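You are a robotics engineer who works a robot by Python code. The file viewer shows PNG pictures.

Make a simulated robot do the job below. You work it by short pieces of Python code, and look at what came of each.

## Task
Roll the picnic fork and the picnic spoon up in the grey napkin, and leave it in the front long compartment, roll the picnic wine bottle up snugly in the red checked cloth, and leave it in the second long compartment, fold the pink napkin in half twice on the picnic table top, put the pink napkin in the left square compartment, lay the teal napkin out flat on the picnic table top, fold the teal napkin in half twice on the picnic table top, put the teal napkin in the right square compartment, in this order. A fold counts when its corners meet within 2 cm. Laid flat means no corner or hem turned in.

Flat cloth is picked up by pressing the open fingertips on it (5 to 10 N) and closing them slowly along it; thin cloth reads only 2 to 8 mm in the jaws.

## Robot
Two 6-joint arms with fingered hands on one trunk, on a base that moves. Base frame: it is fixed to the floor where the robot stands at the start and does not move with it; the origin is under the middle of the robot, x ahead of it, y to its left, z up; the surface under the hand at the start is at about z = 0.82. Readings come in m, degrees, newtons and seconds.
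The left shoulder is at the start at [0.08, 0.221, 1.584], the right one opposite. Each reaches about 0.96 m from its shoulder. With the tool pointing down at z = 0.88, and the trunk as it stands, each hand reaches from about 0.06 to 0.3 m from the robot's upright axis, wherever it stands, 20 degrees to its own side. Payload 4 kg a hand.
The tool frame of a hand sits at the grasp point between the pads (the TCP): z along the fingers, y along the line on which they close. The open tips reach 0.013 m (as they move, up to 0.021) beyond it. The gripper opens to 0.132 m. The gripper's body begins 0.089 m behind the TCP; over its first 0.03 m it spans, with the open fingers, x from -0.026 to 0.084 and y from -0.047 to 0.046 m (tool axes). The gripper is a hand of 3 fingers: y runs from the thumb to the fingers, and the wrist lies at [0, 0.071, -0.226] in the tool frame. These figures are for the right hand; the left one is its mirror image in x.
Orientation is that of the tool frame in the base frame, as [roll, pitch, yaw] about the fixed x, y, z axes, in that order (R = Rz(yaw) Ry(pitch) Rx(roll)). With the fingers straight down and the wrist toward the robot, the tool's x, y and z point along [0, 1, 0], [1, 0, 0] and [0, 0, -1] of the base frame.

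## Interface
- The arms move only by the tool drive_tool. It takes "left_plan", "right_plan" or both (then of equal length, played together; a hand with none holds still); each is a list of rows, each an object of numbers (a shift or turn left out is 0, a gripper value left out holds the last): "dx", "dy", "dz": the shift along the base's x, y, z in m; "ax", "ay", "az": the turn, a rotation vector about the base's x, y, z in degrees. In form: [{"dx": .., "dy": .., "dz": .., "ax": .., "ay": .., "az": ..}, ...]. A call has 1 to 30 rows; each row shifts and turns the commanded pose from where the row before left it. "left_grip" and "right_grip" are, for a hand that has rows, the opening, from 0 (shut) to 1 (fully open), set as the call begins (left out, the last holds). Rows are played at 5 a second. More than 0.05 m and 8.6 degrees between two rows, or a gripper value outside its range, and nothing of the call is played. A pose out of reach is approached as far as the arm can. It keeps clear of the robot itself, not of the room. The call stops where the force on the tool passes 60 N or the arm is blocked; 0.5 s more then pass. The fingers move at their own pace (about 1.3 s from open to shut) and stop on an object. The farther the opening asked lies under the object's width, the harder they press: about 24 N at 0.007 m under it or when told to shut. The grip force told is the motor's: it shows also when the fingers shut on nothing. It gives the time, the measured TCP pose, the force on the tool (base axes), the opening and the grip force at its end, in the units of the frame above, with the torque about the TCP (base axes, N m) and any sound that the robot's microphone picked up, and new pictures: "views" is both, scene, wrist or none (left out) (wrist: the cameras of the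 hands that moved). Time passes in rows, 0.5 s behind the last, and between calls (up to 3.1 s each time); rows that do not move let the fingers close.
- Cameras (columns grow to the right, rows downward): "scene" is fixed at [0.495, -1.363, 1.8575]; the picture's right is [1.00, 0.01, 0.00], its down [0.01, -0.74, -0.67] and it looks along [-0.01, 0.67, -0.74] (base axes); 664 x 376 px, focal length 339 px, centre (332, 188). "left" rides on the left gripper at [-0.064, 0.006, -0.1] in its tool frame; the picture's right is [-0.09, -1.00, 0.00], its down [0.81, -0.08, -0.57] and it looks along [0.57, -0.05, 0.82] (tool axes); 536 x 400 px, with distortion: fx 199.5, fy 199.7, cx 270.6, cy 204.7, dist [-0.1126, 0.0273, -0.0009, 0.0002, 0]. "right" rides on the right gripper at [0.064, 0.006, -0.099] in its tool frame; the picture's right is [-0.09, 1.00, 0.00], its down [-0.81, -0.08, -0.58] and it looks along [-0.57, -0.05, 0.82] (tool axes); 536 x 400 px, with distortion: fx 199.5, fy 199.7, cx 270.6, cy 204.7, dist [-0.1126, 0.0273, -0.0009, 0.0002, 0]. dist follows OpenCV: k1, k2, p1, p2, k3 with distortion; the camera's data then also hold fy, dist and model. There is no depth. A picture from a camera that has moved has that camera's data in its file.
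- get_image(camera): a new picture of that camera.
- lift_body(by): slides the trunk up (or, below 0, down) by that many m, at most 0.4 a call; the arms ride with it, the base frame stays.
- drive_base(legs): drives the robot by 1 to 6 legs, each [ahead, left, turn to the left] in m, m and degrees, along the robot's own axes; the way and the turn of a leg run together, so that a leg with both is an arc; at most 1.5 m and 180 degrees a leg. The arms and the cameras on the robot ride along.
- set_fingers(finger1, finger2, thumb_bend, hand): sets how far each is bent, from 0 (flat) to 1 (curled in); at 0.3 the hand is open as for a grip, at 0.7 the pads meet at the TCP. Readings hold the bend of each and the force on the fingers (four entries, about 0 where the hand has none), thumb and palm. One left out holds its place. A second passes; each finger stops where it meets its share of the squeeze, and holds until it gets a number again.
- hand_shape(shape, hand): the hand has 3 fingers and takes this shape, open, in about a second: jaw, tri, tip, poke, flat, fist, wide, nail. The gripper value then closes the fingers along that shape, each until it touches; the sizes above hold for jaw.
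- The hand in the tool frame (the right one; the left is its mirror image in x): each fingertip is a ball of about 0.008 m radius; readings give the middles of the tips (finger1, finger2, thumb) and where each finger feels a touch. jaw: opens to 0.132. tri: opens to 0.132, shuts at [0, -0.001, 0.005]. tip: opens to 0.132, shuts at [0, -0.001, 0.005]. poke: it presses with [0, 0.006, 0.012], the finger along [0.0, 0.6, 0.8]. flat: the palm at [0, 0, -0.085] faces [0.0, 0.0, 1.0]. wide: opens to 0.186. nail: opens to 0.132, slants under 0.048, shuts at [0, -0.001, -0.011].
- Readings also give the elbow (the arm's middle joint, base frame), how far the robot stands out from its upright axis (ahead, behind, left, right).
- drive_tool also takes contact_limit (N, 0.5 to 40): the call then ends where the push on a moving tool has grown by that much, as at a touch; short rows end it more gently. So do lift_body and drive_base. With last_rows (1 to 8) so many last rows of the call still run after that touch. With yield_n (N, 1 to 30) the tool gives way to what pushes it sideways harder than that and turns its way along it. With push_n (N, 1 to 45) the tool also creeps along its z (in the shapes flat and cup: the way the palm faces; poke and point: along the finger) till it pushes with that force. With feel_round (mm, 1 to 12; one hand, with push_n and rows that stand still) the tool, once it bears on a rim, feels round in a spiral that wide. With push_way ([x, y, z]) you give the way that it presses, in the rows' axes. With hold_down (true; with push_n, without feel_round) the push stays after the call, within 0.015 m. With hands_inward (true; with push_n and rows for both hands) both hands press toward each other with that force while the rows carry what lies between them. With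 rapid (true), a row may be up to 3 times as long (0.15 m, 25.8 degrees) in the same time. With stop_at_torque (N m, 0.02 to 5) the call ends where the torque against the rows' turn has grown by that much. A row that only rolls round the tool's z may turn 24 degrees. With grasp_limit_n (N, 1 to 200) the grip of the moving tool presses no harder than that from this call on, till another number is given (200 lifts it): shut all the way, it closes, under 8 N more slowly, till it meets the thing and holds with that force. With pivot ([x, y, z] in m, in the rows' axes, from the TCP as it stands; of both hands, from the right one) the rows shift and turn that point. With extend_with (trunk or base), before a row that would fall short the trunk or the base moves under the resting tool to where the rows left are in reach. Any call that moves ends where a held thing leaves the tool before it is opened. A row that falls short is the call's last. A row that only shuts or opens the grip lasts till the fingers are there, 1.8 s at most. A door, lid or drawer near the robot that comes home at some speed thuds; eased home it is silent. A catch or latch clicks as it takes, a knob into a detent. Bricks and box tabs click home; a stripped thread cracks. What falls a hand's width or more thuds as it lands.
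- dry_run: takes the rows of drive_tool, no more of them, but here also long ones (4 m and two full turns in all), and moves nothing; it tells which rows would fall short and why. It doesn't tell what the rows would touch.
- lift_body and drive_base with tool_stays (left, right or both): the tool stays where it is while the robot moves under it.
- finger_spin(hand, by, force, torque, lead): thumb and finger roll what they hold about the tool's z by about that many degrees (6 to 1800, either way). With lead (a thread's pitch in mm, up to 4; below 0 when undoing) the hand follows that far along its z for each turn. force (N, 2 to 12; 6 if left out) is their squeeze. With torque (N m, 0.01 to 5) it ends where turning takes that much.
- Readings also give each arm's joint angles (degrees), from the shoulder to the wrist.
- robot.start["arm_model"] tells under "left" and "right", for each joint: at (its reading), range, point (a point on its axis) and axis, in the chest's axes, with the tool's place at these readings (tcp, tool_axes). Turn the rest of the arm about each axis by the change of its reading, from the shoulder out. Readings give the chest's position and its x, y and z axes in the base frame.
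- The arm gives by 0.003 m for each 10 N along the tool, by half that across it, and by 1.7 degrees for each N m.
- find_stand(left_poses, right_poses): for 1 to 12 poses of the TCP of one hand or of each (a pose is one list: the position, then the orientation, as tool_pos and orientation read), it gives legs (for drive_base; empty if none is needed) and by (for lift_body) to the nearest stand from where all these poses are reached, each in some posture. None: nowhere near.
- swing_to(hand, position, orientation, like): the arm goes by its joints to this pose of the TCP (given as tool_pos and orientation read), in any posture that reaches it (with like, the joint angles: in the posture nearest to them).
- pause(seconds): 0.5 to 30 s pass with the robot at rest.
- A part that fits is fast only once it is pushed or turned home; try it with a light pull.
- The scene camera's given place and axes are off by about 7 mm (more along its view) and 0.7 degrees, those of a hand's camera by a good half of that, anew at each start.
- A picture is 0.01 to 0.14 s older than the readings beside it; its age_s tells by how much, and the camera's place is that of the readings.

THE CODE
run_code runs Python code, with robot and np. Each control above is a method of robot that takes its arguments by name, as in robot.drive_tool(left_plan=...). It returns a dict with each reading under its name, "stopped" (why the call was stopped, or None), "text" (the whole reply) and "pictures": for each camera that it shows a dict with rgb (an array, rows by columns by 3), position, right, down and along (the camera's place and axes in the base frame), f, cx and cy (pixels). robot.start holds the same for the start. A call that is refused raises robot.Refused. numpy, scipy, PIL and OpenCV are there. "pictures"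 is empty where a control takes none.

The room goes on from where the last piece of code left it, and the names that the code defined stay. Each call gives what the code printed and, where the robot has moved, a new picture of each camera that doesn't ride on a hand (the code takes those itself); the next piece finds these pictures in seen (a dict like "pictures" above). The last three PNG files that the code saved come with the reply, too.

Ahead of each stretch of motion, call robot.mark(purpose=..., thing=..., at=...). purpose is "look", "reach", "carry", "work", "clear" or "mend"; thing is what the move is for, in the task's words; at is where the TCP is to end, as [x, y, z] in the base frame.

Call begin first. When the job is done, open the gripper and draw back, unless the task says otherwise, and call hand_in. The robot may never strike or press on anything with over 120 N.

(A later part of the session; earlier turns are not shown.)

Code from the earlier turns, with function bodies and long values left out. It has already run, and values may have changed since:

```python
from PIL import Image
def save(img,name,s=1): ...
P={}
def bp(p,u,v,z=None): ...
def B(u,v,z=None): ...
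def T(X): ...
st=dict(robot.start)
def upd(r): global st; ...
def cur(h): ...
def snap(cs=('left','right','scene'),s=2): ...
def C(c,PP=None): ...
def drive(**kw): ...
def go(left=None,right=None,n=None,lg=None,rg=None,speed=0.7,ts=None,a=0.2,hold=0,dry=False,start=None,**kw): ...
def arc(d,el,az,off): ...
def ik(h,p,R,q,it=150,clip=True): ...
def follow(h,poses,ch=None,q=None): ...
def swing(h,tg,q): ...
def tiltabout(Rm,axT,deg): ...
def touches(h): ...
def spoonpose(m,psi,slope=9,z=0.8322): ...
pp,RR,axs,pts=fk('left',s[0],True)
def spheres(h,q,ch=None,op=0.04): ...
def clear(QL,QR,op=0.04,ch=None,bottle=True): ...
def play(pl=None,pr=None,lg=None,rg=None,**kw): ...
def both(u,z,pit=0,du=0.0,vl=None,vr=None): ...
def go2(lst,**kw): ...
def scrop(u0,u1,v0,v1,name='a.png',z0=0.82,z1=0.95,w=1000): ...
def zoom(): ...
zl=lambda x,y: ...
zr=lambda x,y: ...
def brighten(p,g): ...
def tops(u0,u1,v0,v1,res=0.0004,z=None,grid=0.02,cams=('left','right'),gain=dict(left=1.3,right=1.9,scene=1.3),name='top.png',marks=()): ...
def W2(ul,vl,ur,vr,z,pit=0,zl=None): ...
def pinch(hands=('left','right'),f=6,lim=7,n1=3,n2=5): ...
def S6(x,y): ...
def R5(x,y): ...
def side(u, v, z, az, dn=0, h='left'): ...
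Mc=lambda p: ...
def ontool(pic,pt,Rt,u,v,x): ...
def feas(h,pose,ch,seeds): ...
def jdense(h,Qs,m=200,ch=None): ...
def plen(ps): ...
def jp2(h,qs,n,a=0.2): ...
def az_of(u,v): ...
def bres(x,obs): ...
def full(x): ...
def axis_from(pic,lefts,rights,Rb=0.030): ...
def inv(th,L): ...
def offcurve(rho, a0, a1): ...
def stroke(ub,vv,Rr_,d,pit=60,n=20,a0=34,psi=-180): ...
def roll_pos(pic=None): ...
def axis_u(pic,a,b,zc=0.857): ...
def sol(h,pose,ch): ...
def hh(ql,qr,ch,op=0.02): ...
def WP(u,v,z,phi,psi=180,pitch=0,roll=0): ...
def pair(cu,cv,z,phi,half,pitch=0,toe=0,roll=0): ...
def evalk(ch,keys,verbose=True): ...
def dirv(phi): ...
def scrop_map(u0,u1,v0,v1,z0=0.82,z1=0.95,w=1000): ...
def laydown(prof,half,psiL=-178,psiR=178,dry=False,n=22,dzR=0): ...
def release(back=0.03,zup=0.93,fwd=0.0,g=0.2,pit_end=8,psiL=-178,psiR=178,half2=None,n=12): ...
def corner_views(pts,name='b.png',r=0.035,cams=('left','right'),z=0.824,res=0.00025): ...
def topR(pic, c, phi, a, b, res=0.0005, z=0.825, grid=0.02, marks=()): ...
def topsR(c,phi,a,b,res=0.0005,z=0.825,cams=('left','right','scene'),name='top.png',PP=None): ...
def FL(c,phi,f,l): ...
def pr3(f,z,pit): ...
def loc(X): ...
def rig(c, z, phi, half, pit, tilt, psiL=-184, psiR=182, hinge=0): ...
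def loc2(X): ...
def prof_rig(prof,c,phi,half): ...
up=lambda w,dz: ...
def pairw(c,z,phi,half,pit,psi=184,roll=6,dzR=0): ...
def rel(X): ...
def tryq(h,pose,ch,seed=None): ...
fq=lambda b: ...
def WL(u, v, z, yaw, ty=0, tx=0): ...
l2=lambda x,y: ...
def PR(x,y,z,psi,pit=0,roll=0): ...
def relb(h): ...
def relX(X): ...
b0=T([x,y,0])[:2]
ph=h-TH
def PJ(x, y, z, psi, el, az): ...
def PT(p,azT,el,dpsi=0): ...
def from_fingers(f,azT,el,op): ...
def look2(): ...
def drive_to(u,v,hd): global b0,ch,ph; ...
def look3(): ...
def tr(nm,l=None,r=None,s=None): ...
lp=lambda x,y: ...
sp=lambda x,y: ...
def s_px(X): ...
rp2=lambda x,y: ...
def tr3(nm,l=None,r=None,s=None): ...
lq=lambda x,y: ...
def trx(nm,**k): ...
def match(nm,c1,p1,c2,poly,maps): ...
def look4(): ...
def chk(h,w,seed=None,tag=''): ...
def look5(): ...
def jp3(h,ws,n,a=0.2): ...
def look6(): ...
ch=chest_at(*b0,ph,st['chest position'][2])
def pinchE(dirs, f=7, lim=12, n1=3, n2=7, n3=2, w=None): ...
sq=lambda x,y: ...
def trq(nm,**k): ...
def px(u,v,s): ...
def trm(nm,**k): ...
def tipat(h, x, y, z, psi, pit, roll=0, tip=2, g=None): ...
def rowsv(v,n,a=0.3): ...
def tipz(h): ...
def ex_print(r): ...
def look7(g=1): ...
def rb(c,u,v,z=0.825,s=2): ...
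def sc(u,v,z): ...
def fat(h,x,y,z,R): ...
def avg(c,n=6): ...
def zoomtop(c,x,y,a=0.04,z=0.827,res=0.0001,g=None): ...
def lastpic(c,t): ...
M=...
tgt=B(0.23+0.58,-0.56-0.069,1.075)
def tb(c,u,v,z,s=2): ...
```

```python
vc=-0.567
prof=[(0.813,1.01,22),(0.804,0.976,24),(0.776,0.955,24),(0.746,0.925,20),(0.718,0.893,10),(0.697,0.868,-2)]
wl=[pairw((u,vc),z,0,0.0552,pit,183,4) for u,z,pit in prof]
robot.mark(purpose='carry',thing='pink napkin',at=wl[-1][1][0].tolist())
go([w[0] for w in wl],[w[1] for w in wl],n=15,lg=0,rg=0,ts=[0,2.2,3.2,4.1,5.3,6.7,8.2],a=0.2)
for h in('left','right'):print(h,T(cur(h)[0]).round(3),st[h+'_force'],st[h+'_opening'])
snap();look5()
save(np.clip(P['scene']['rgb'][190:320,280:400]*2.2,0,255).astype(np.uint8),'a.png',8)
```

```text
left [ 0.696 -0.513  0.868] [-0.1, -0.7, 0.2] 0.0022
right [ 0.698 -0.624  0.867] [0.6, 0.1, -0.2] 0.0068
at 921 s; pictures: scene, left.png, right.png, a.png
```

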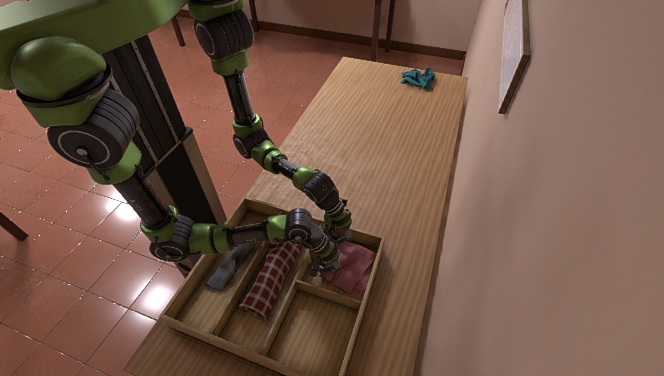

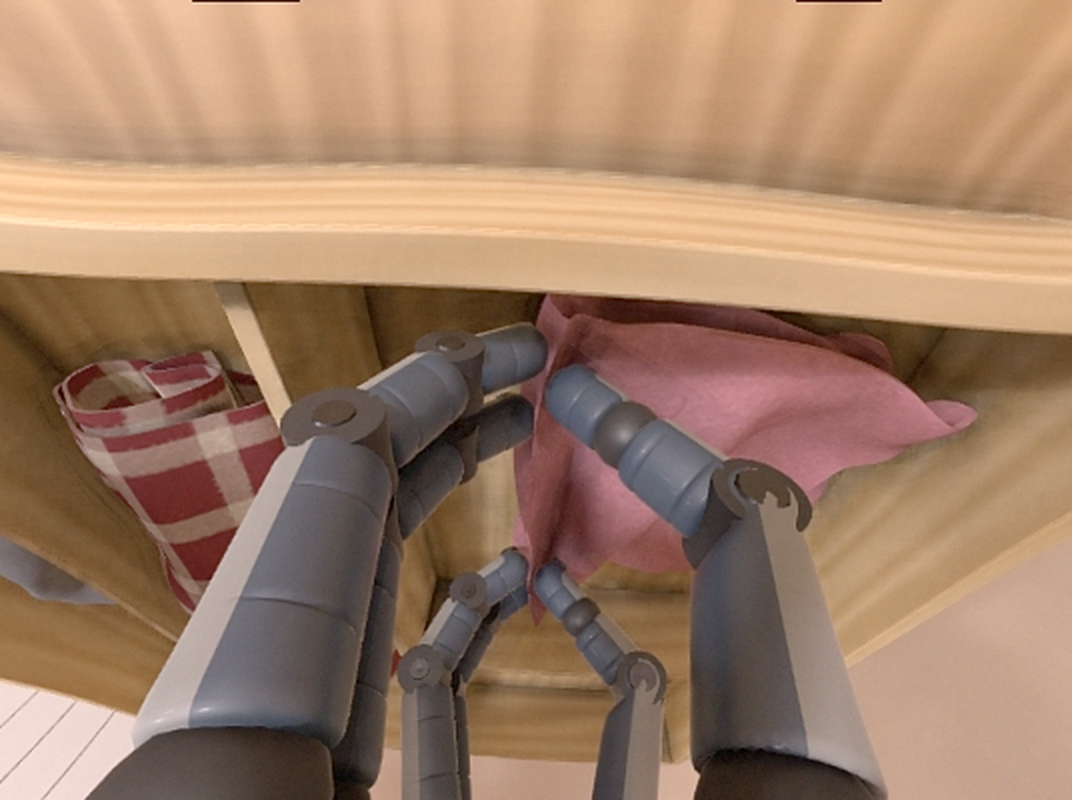

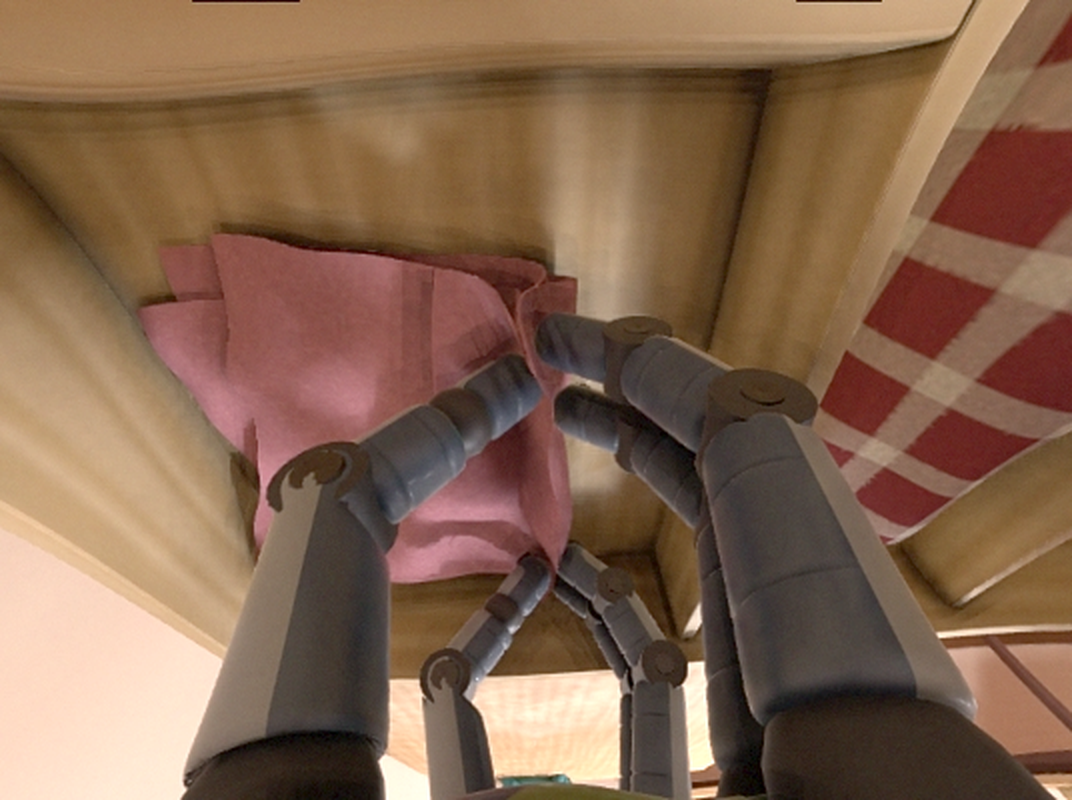

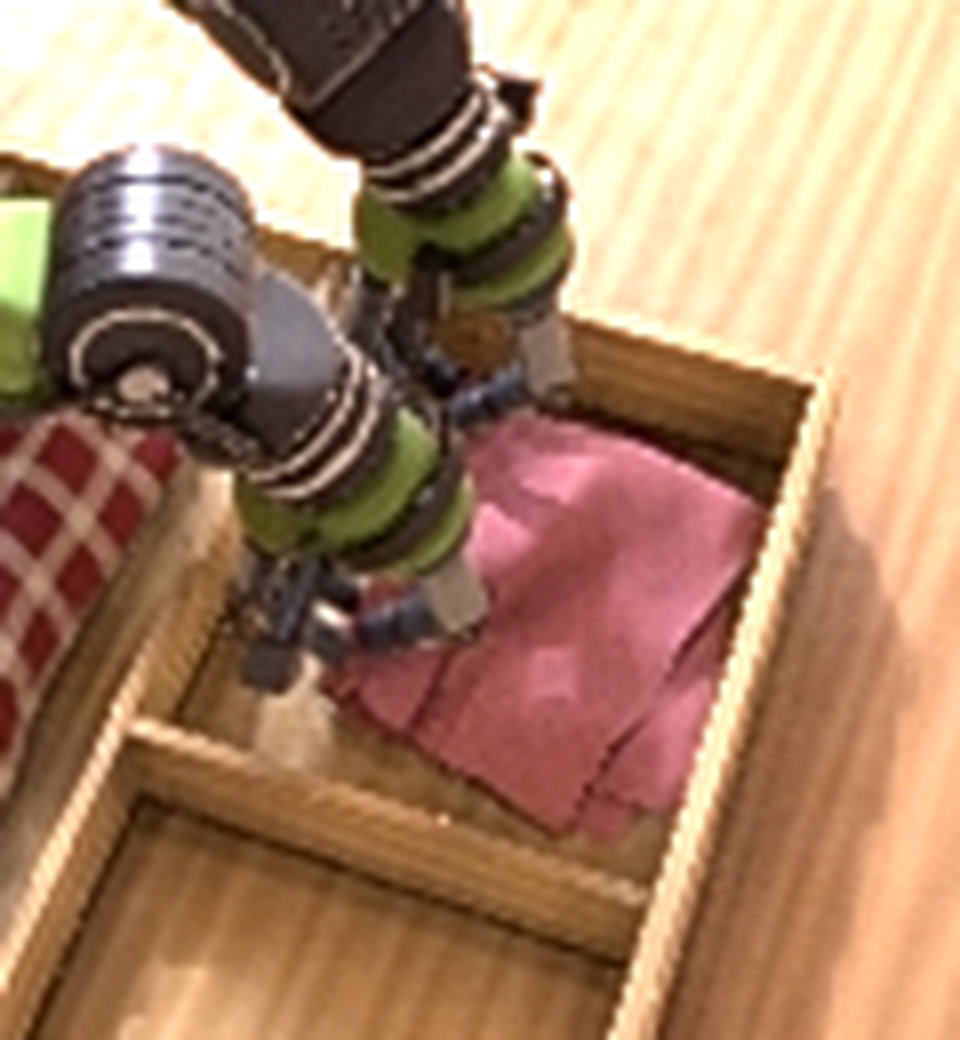

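```python
avg('right');avg('left')
def ttop(cams,u,v,a,b,z=0.833,res=0.0003):
    out=[]
    for c in cams:
        pic=dict(C(c));f=pic.get('f32',pic['rgb']).astype(float)
        pic['rgb']=np.clip((f/255)**0.75*{'left':420,'right':520,'scene':420}[c],0,255).astype(np.uint8)
        out.append(topR(pic,(u,v),0,a,b,res,z,grid=0.02))
    Image.fromarray(np.hstack(out)).save('top.png')
ttop(['right','left'],0.74,-0.58,0.12,0.12,res=0.00035)
for n_,q,z in[('A4',(213,235),0.838),('2nd',(160,247),0.83),('3rd',(138,308),0.833)]:print(n_,tb('right',*q,z))
save(np.clip((P['right']['f32'][100:260,55:300]/255.)**0.7*520,0,255).astype(np.uint8),'right.png',5)
```

```text
A4 [ 0.796 -0.667  0.838]
2nd [ 0.823 -0.664  0.83 ]
3rd [ 0.842 -0.645  0.833]
at 921 s; pictures: top.png, right.png
```

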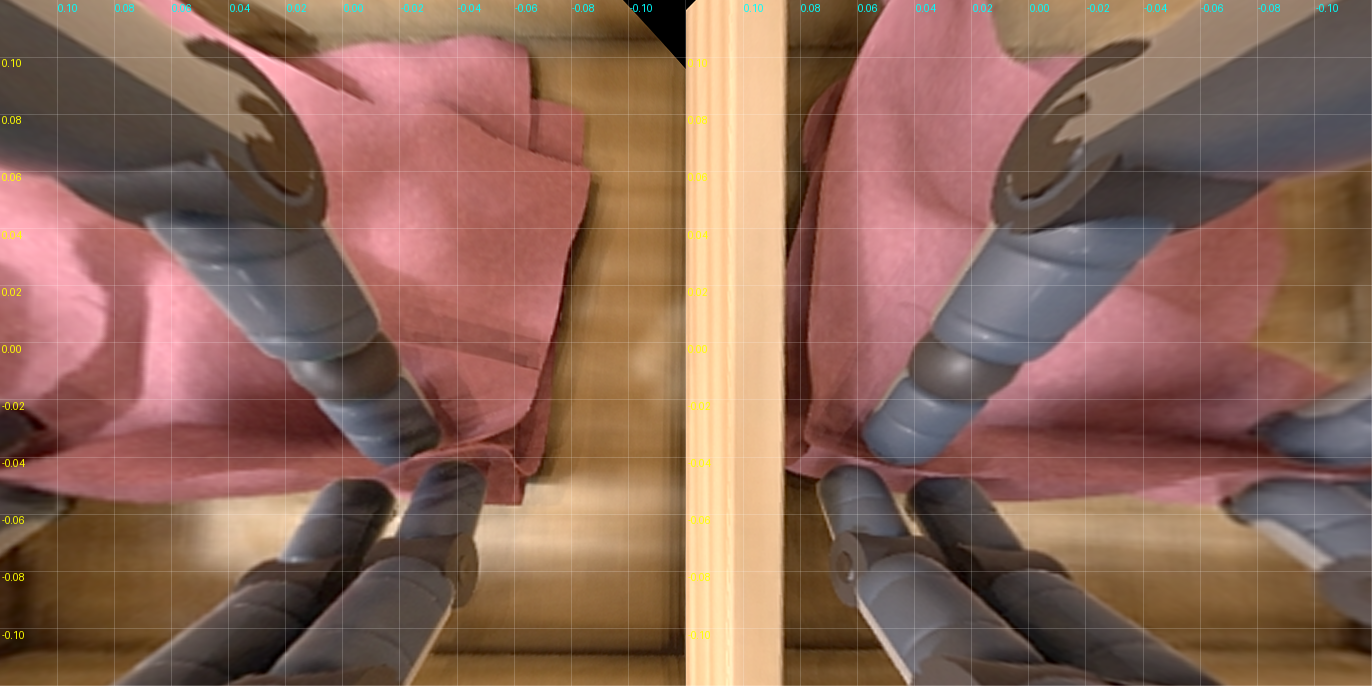

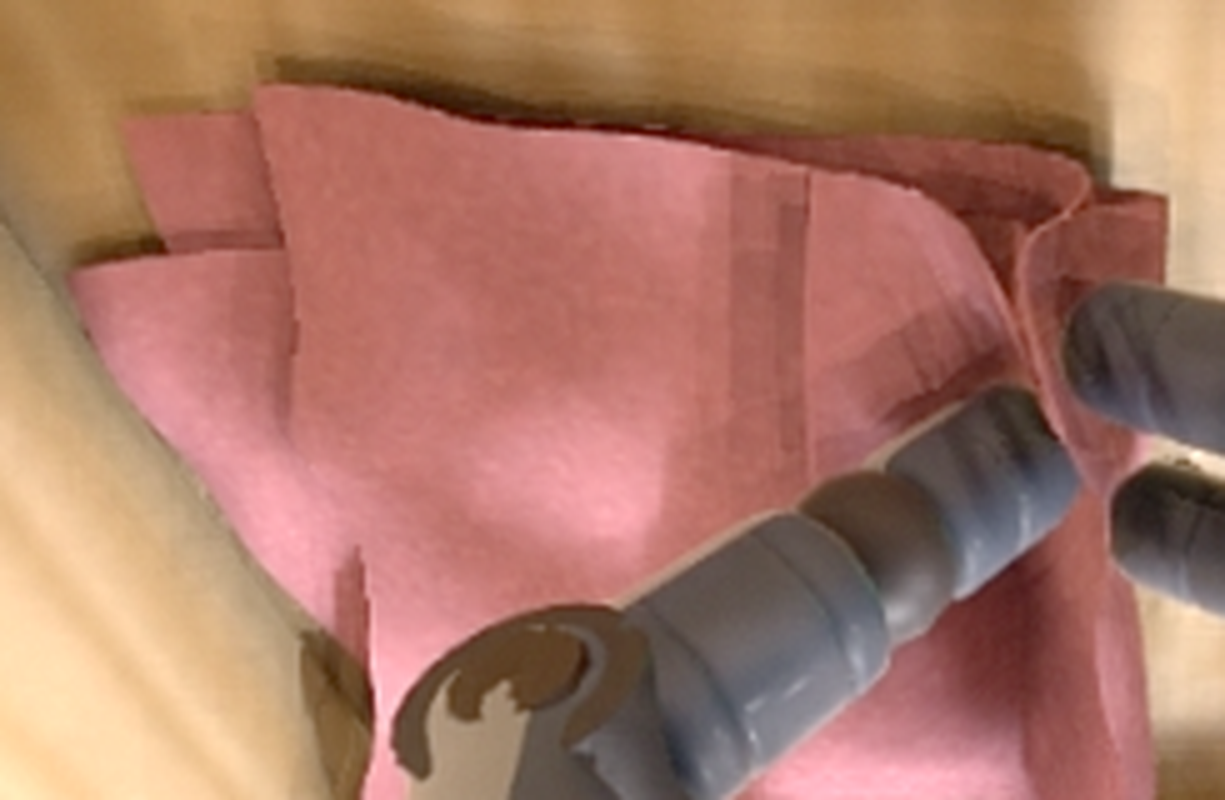

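```python
l,r=pairw((0.673,vc),0.858,0,0.0552,-12,183,4)
robot.mark(purpose='carry',thing='pink napkin',at=r[0].tolist())
go([l],[r],n=5,lg=0,rg=0)
for h in('left','right'):print(h,T(cur(h)[0]).round(3),st[h+'_force'],st[h+'_opening'])
avg('right',3);avg('left',3);snap(['scene'])
ttop(['right','scene'],0.74,-0.58,0.12,0.12,res=0.00035)
save(np.clip((P['right']['f32'][100:300,55:330]/255.)**0.7*520,0,255).astype(np.uint8),'right.png',4)
save(np.clip((P['left']['f32'][120:320,230:530]/255.)**0.7*420,0,255).astype(np.uint8),'left.png',4)
```

```text
left [ 0.674 -0.512  0.859] [-0.3, 0.7, -0.5] 0.0022
right [ 0.673 -0.623  0.858] [-0.5, 0.6, 0.8] 0.0068
at 923 s; pictures: scene, top.png, right.png, left.png
```

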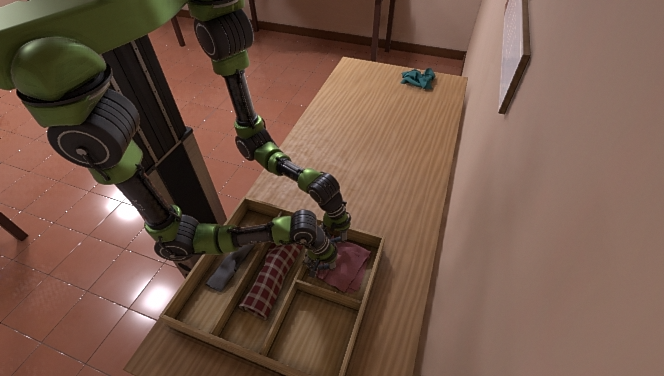

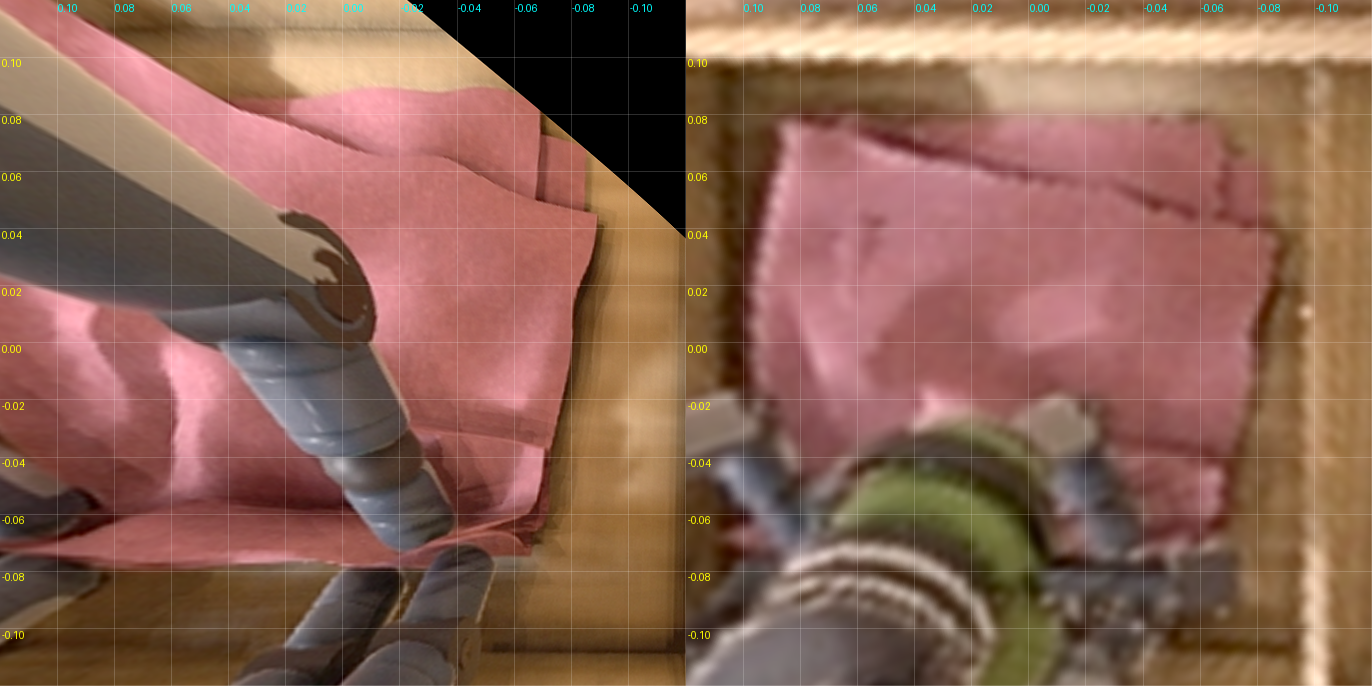

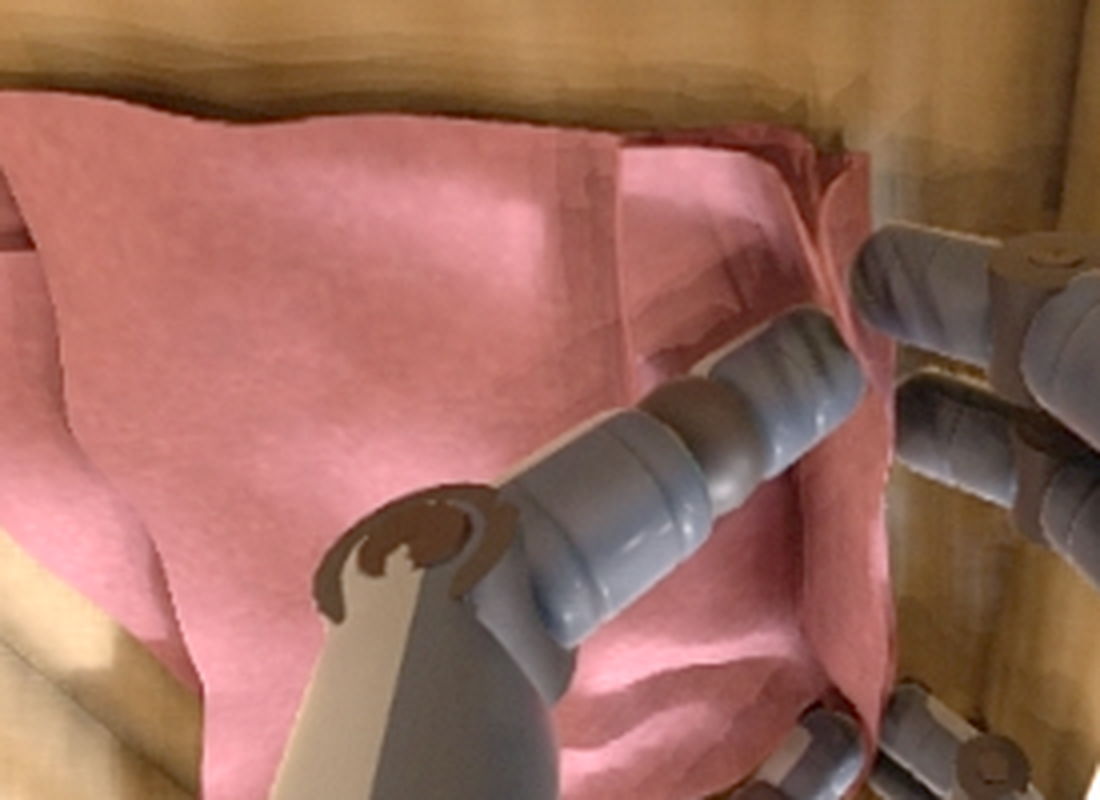

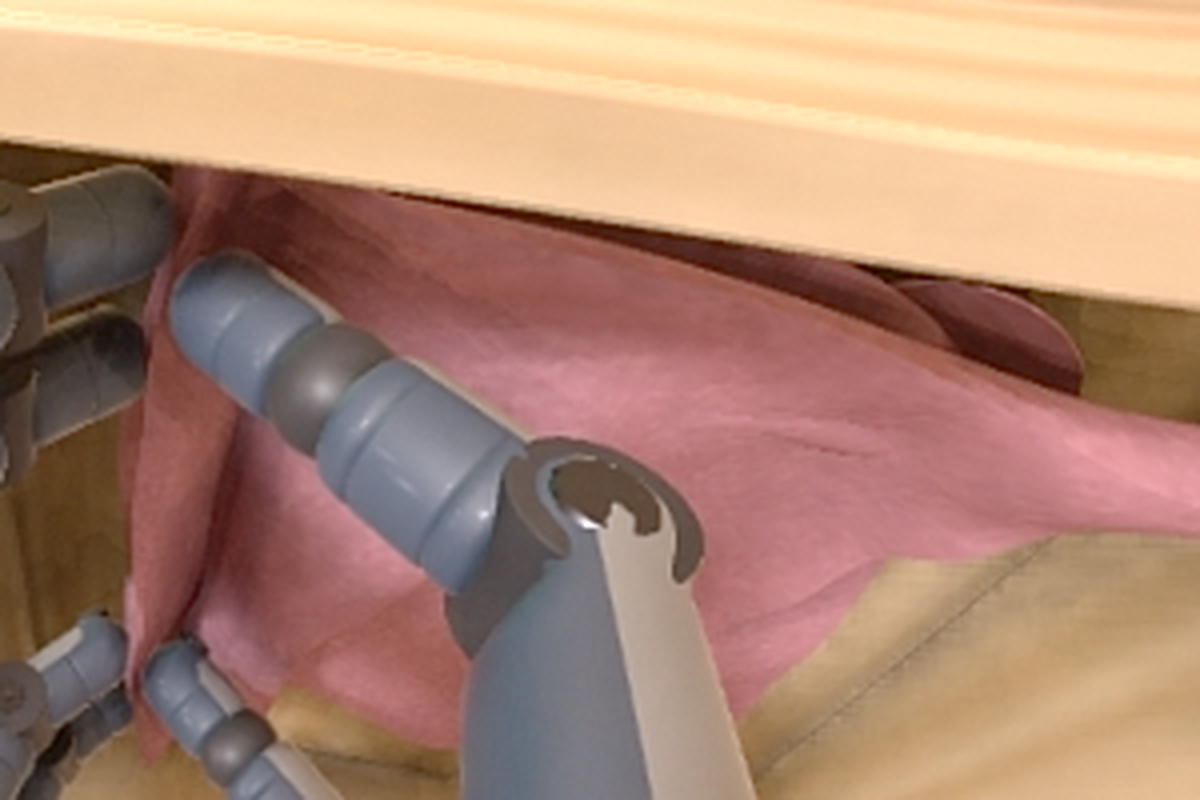

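```python
L=[WP(0.680,-0.512,0.866,0,-183,-10,-4),WP(0.682,-0.510,0.895,0,-183,-6,-4),WP(0.72,-0.505,0.94,0,-182,0,-4)]
R_=[WP(0.687,-0.623,0.857,0,183,-8,4),WP(0.708,-0.627,0.872,0,183,0,4),WP(0.765,-0.645,0.92,0,183,0,3)]
print(evalk(ch,list(zip(L,R_))))
robot.mark(purpose='clear',thing='pink napkin',at=R_[-1][0].tolist())
go(L,R_,n=12,lg=0.17,rg=0.17,ts=[0,2,3.6,6])
avg('right',3);avg('left',3);snap(['scene'])
ttop(['left','right','scene'],0.74,-0.58,0.12,0.12,res=0.0005)
save(np.clip((P['right']['f32'][60:330,100:450]/255.)**0.7*520,0,255).astype(np.uint8),'right.png',3.2)
save(np.clip((P['left']['f32'][100:330,150:470]/255.)**0.7*420,0,255).astype(np.uint8),'left.png',3.5)
```

```text
[-23, -2, 102, -7, -71, -158] [-23, -2, 100, -7, -67, -158] hh 0.032
     [-24, -3, 108, -9, -72, -157] [-23, -3, 103, -11, -61, -157] hh 0.040
     [-22, 0, 111, -11, -72, -158] [-18, 5, 102, -8, -68, -164] hh 0.064
True
at 926 s; pictures: scene, top.png, right.png, left.png
```

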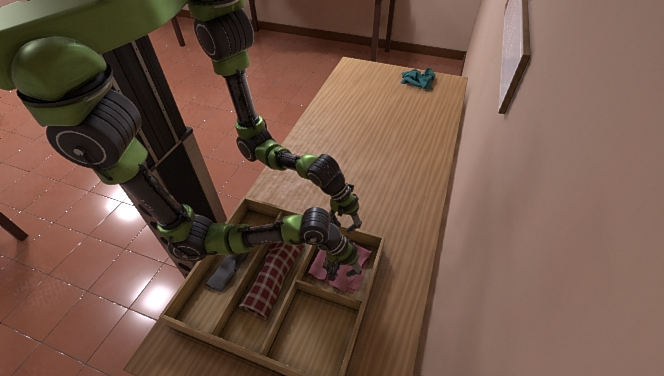

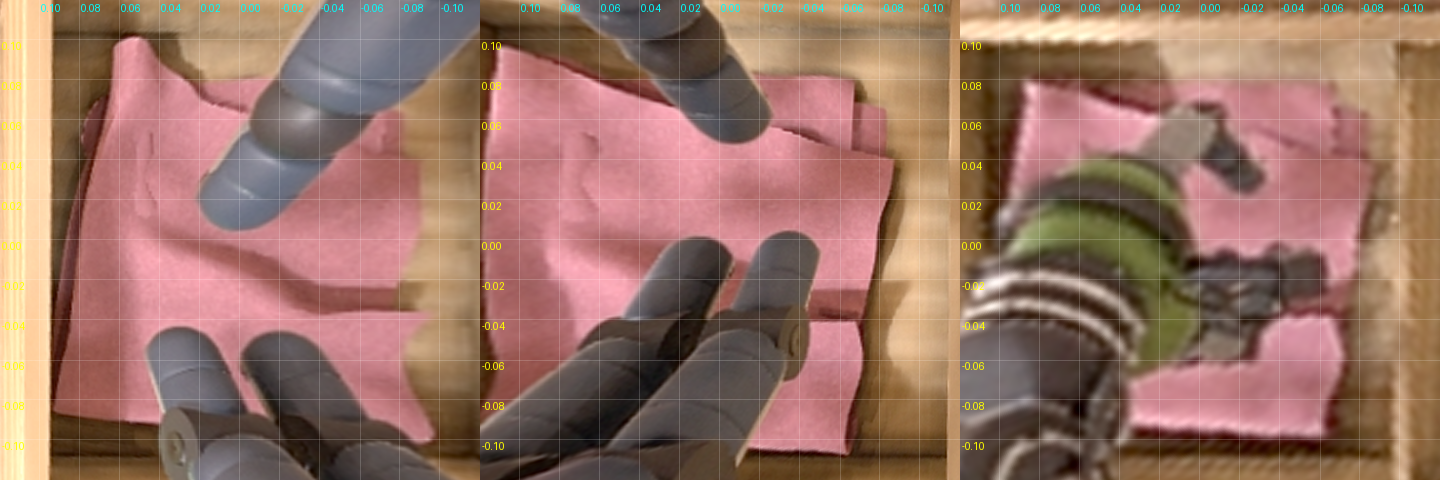

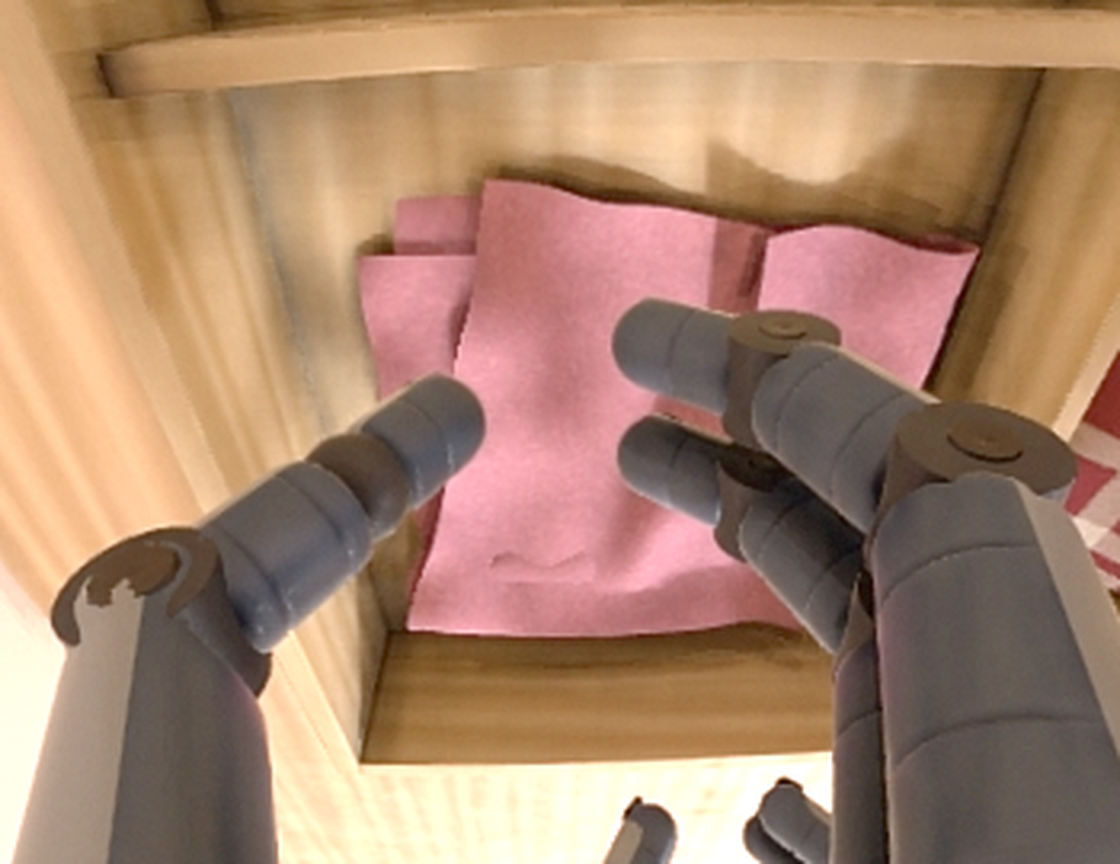

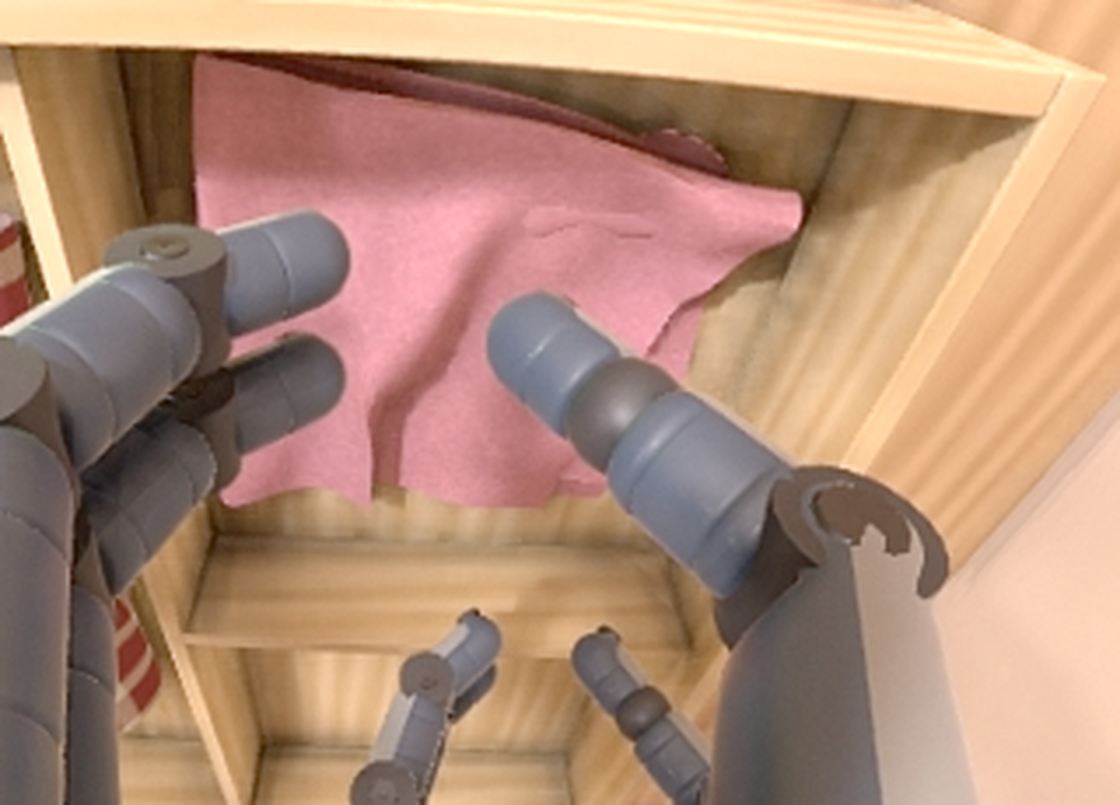

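```python
avg('right',10)
w=P['right']['f32'][105:200,195:275];save(np.clip((w-12)/(np.percentile(w,97)-12),0,1).__pow__(0.7).__mul__(255).astype(np.uint8),'right.png',11)
print(T(C('right')['position']))
# hanging picture again
pp=lastpic('right',918);w=pp['rgb'][65:150,235:325].astype(float);save(np.clip((w-10)/(np.percentile(w,70)-10),0,1).__pow__(0.8).__mul__(255).astype(np.uint8),'a.png',10)
```

```text
[ 0.762 -0.712  1.016]
Traceback (most recent call last):
  File "code362", line 5, in <module>
    pp=lastpic('right',918);w=pp['rgb'][65:150,235:325].astype(float);save(np.clip((w-10)/(np.percentile(w,70)-10),0,1).__pow__(0.8).__mul__(255).astype(np.uint8),'a.png',10)
  File "code352", line 2, in lastpic
    def lastpic(c,t):return [p for tt,cc,p in PICS if cc==c and abs(tt-t)<0.8][-1]
                            ~~~~~~~~~~~~~~~~~~~~~~~~~~~~~~~~~~~~~~~~~~~~~~~~~~^^^^
IndexError: list index out of range
at 926 s; pictures: right.png
```

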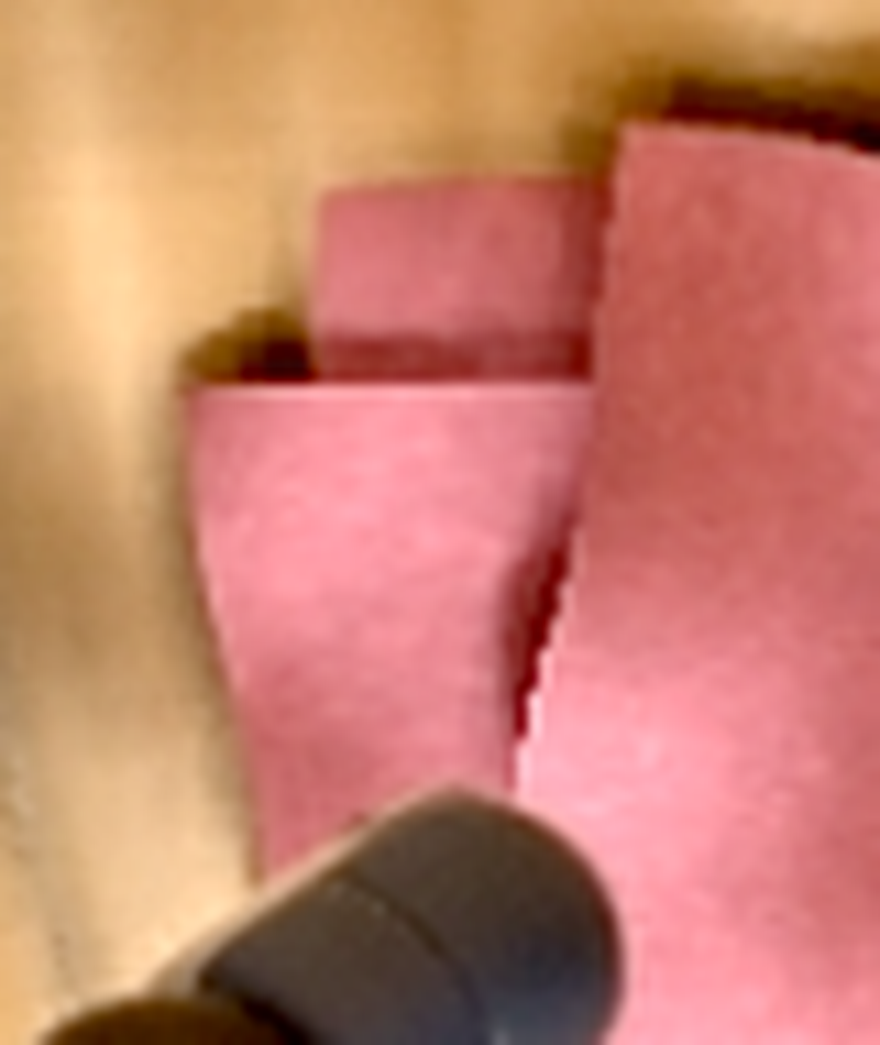

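```python
robot.mark(purpose='mend',thing='pink napkin',at=B(0.817,-0.662,0.845).tolist())
r=upd(robot.hand_shape(shape='poke',hand='right'))
print(st['right_fingertips'],st['right_bend'],st['right_shape'],T(cur('right')[0]))
snap();look5()
save(np.clip(P['scene']['rgb'][190:320,280:400]*2.2,0,255).astype(np.uint8),'a.png',8)
```

```text
[[0.0121, 0.0144, -0.0202], [-0.0123, 0.0146, -0.0199], [0.0, 0.0255, -0.0124]] [0.74, 0.74, 0.71] poke [ 0.765 -0.644  0.921]
at 928 s; pictures: scene, left.png, right.png, a.png
```

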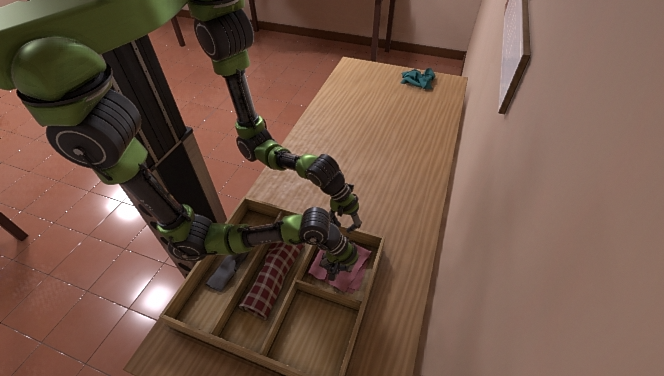

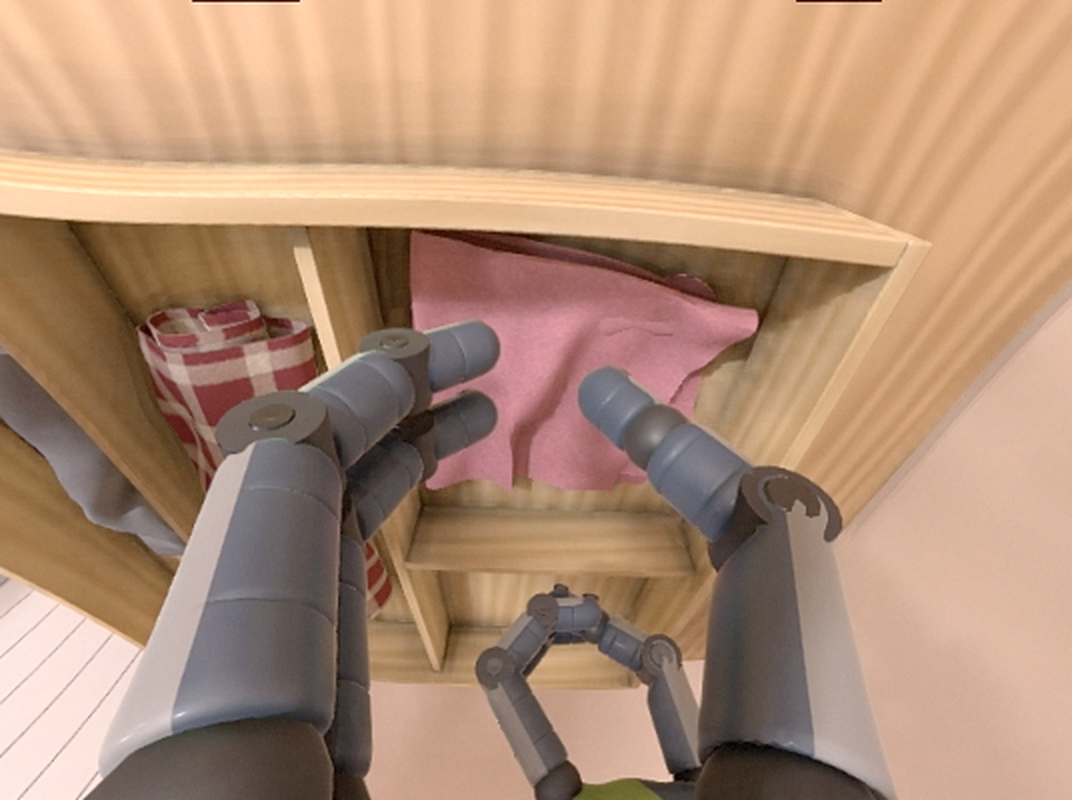

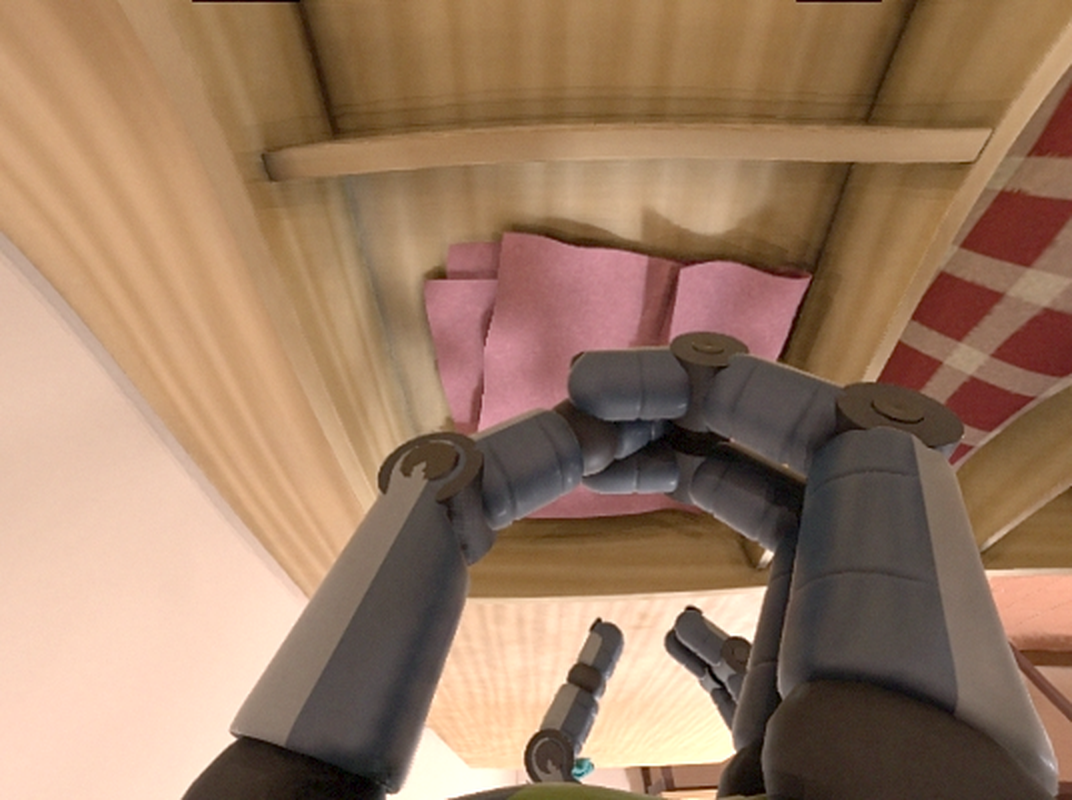

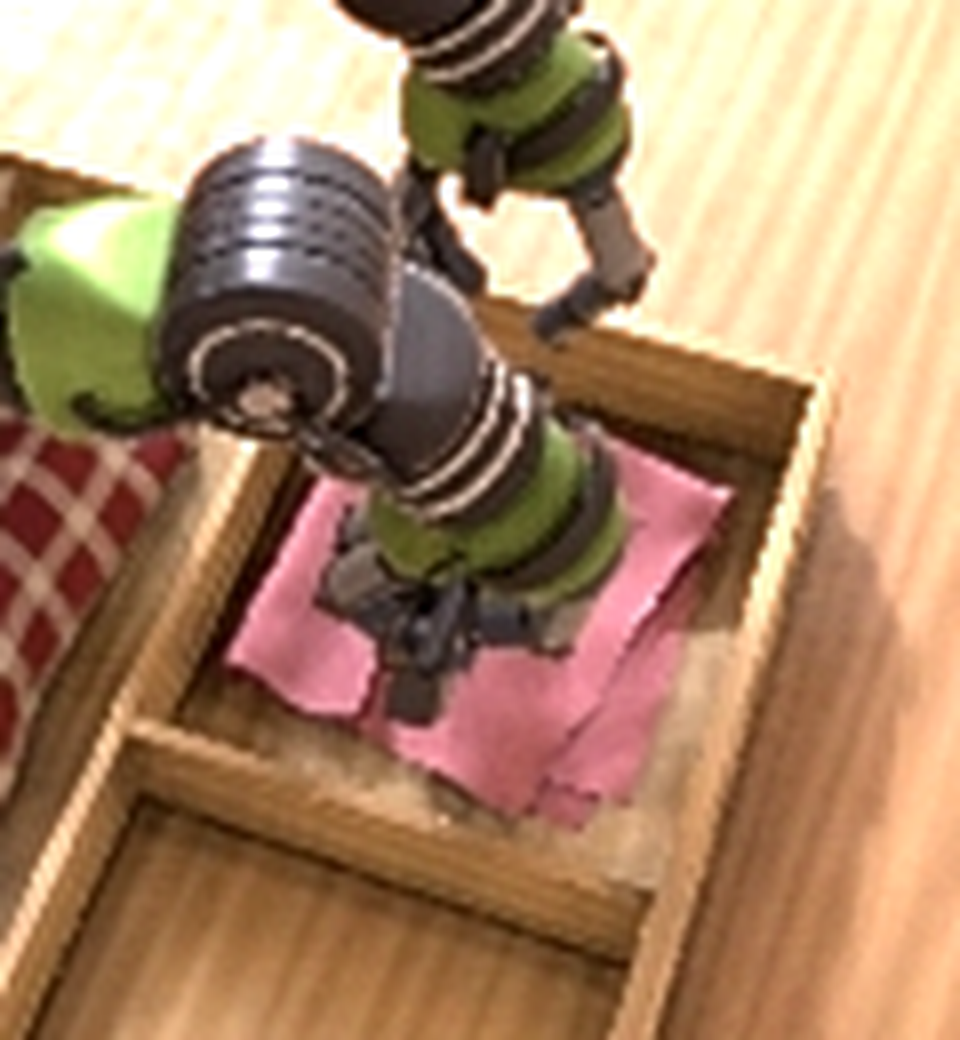

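```python
r=upd(robot.pause(seconds=0.5))
print(st['right_fingertips'],st['right_bend'],st['right_shape'],st['right_opening'],st['right_finger forces'])
snap(['right','left']);look5()
```

```text
[[0.0121, 0.0143, -0.0224], [-0.0116, 0.014, -0.0225], [0.0001, 0.0259, -0.0143]] [0.75, 0.74, 0.76] poke 0.0 [0.0, 0.1, 0.0, 0.1, 0.1, 0.1]
at 928 s; pictures: scene, left.png, right.png, a.png
```

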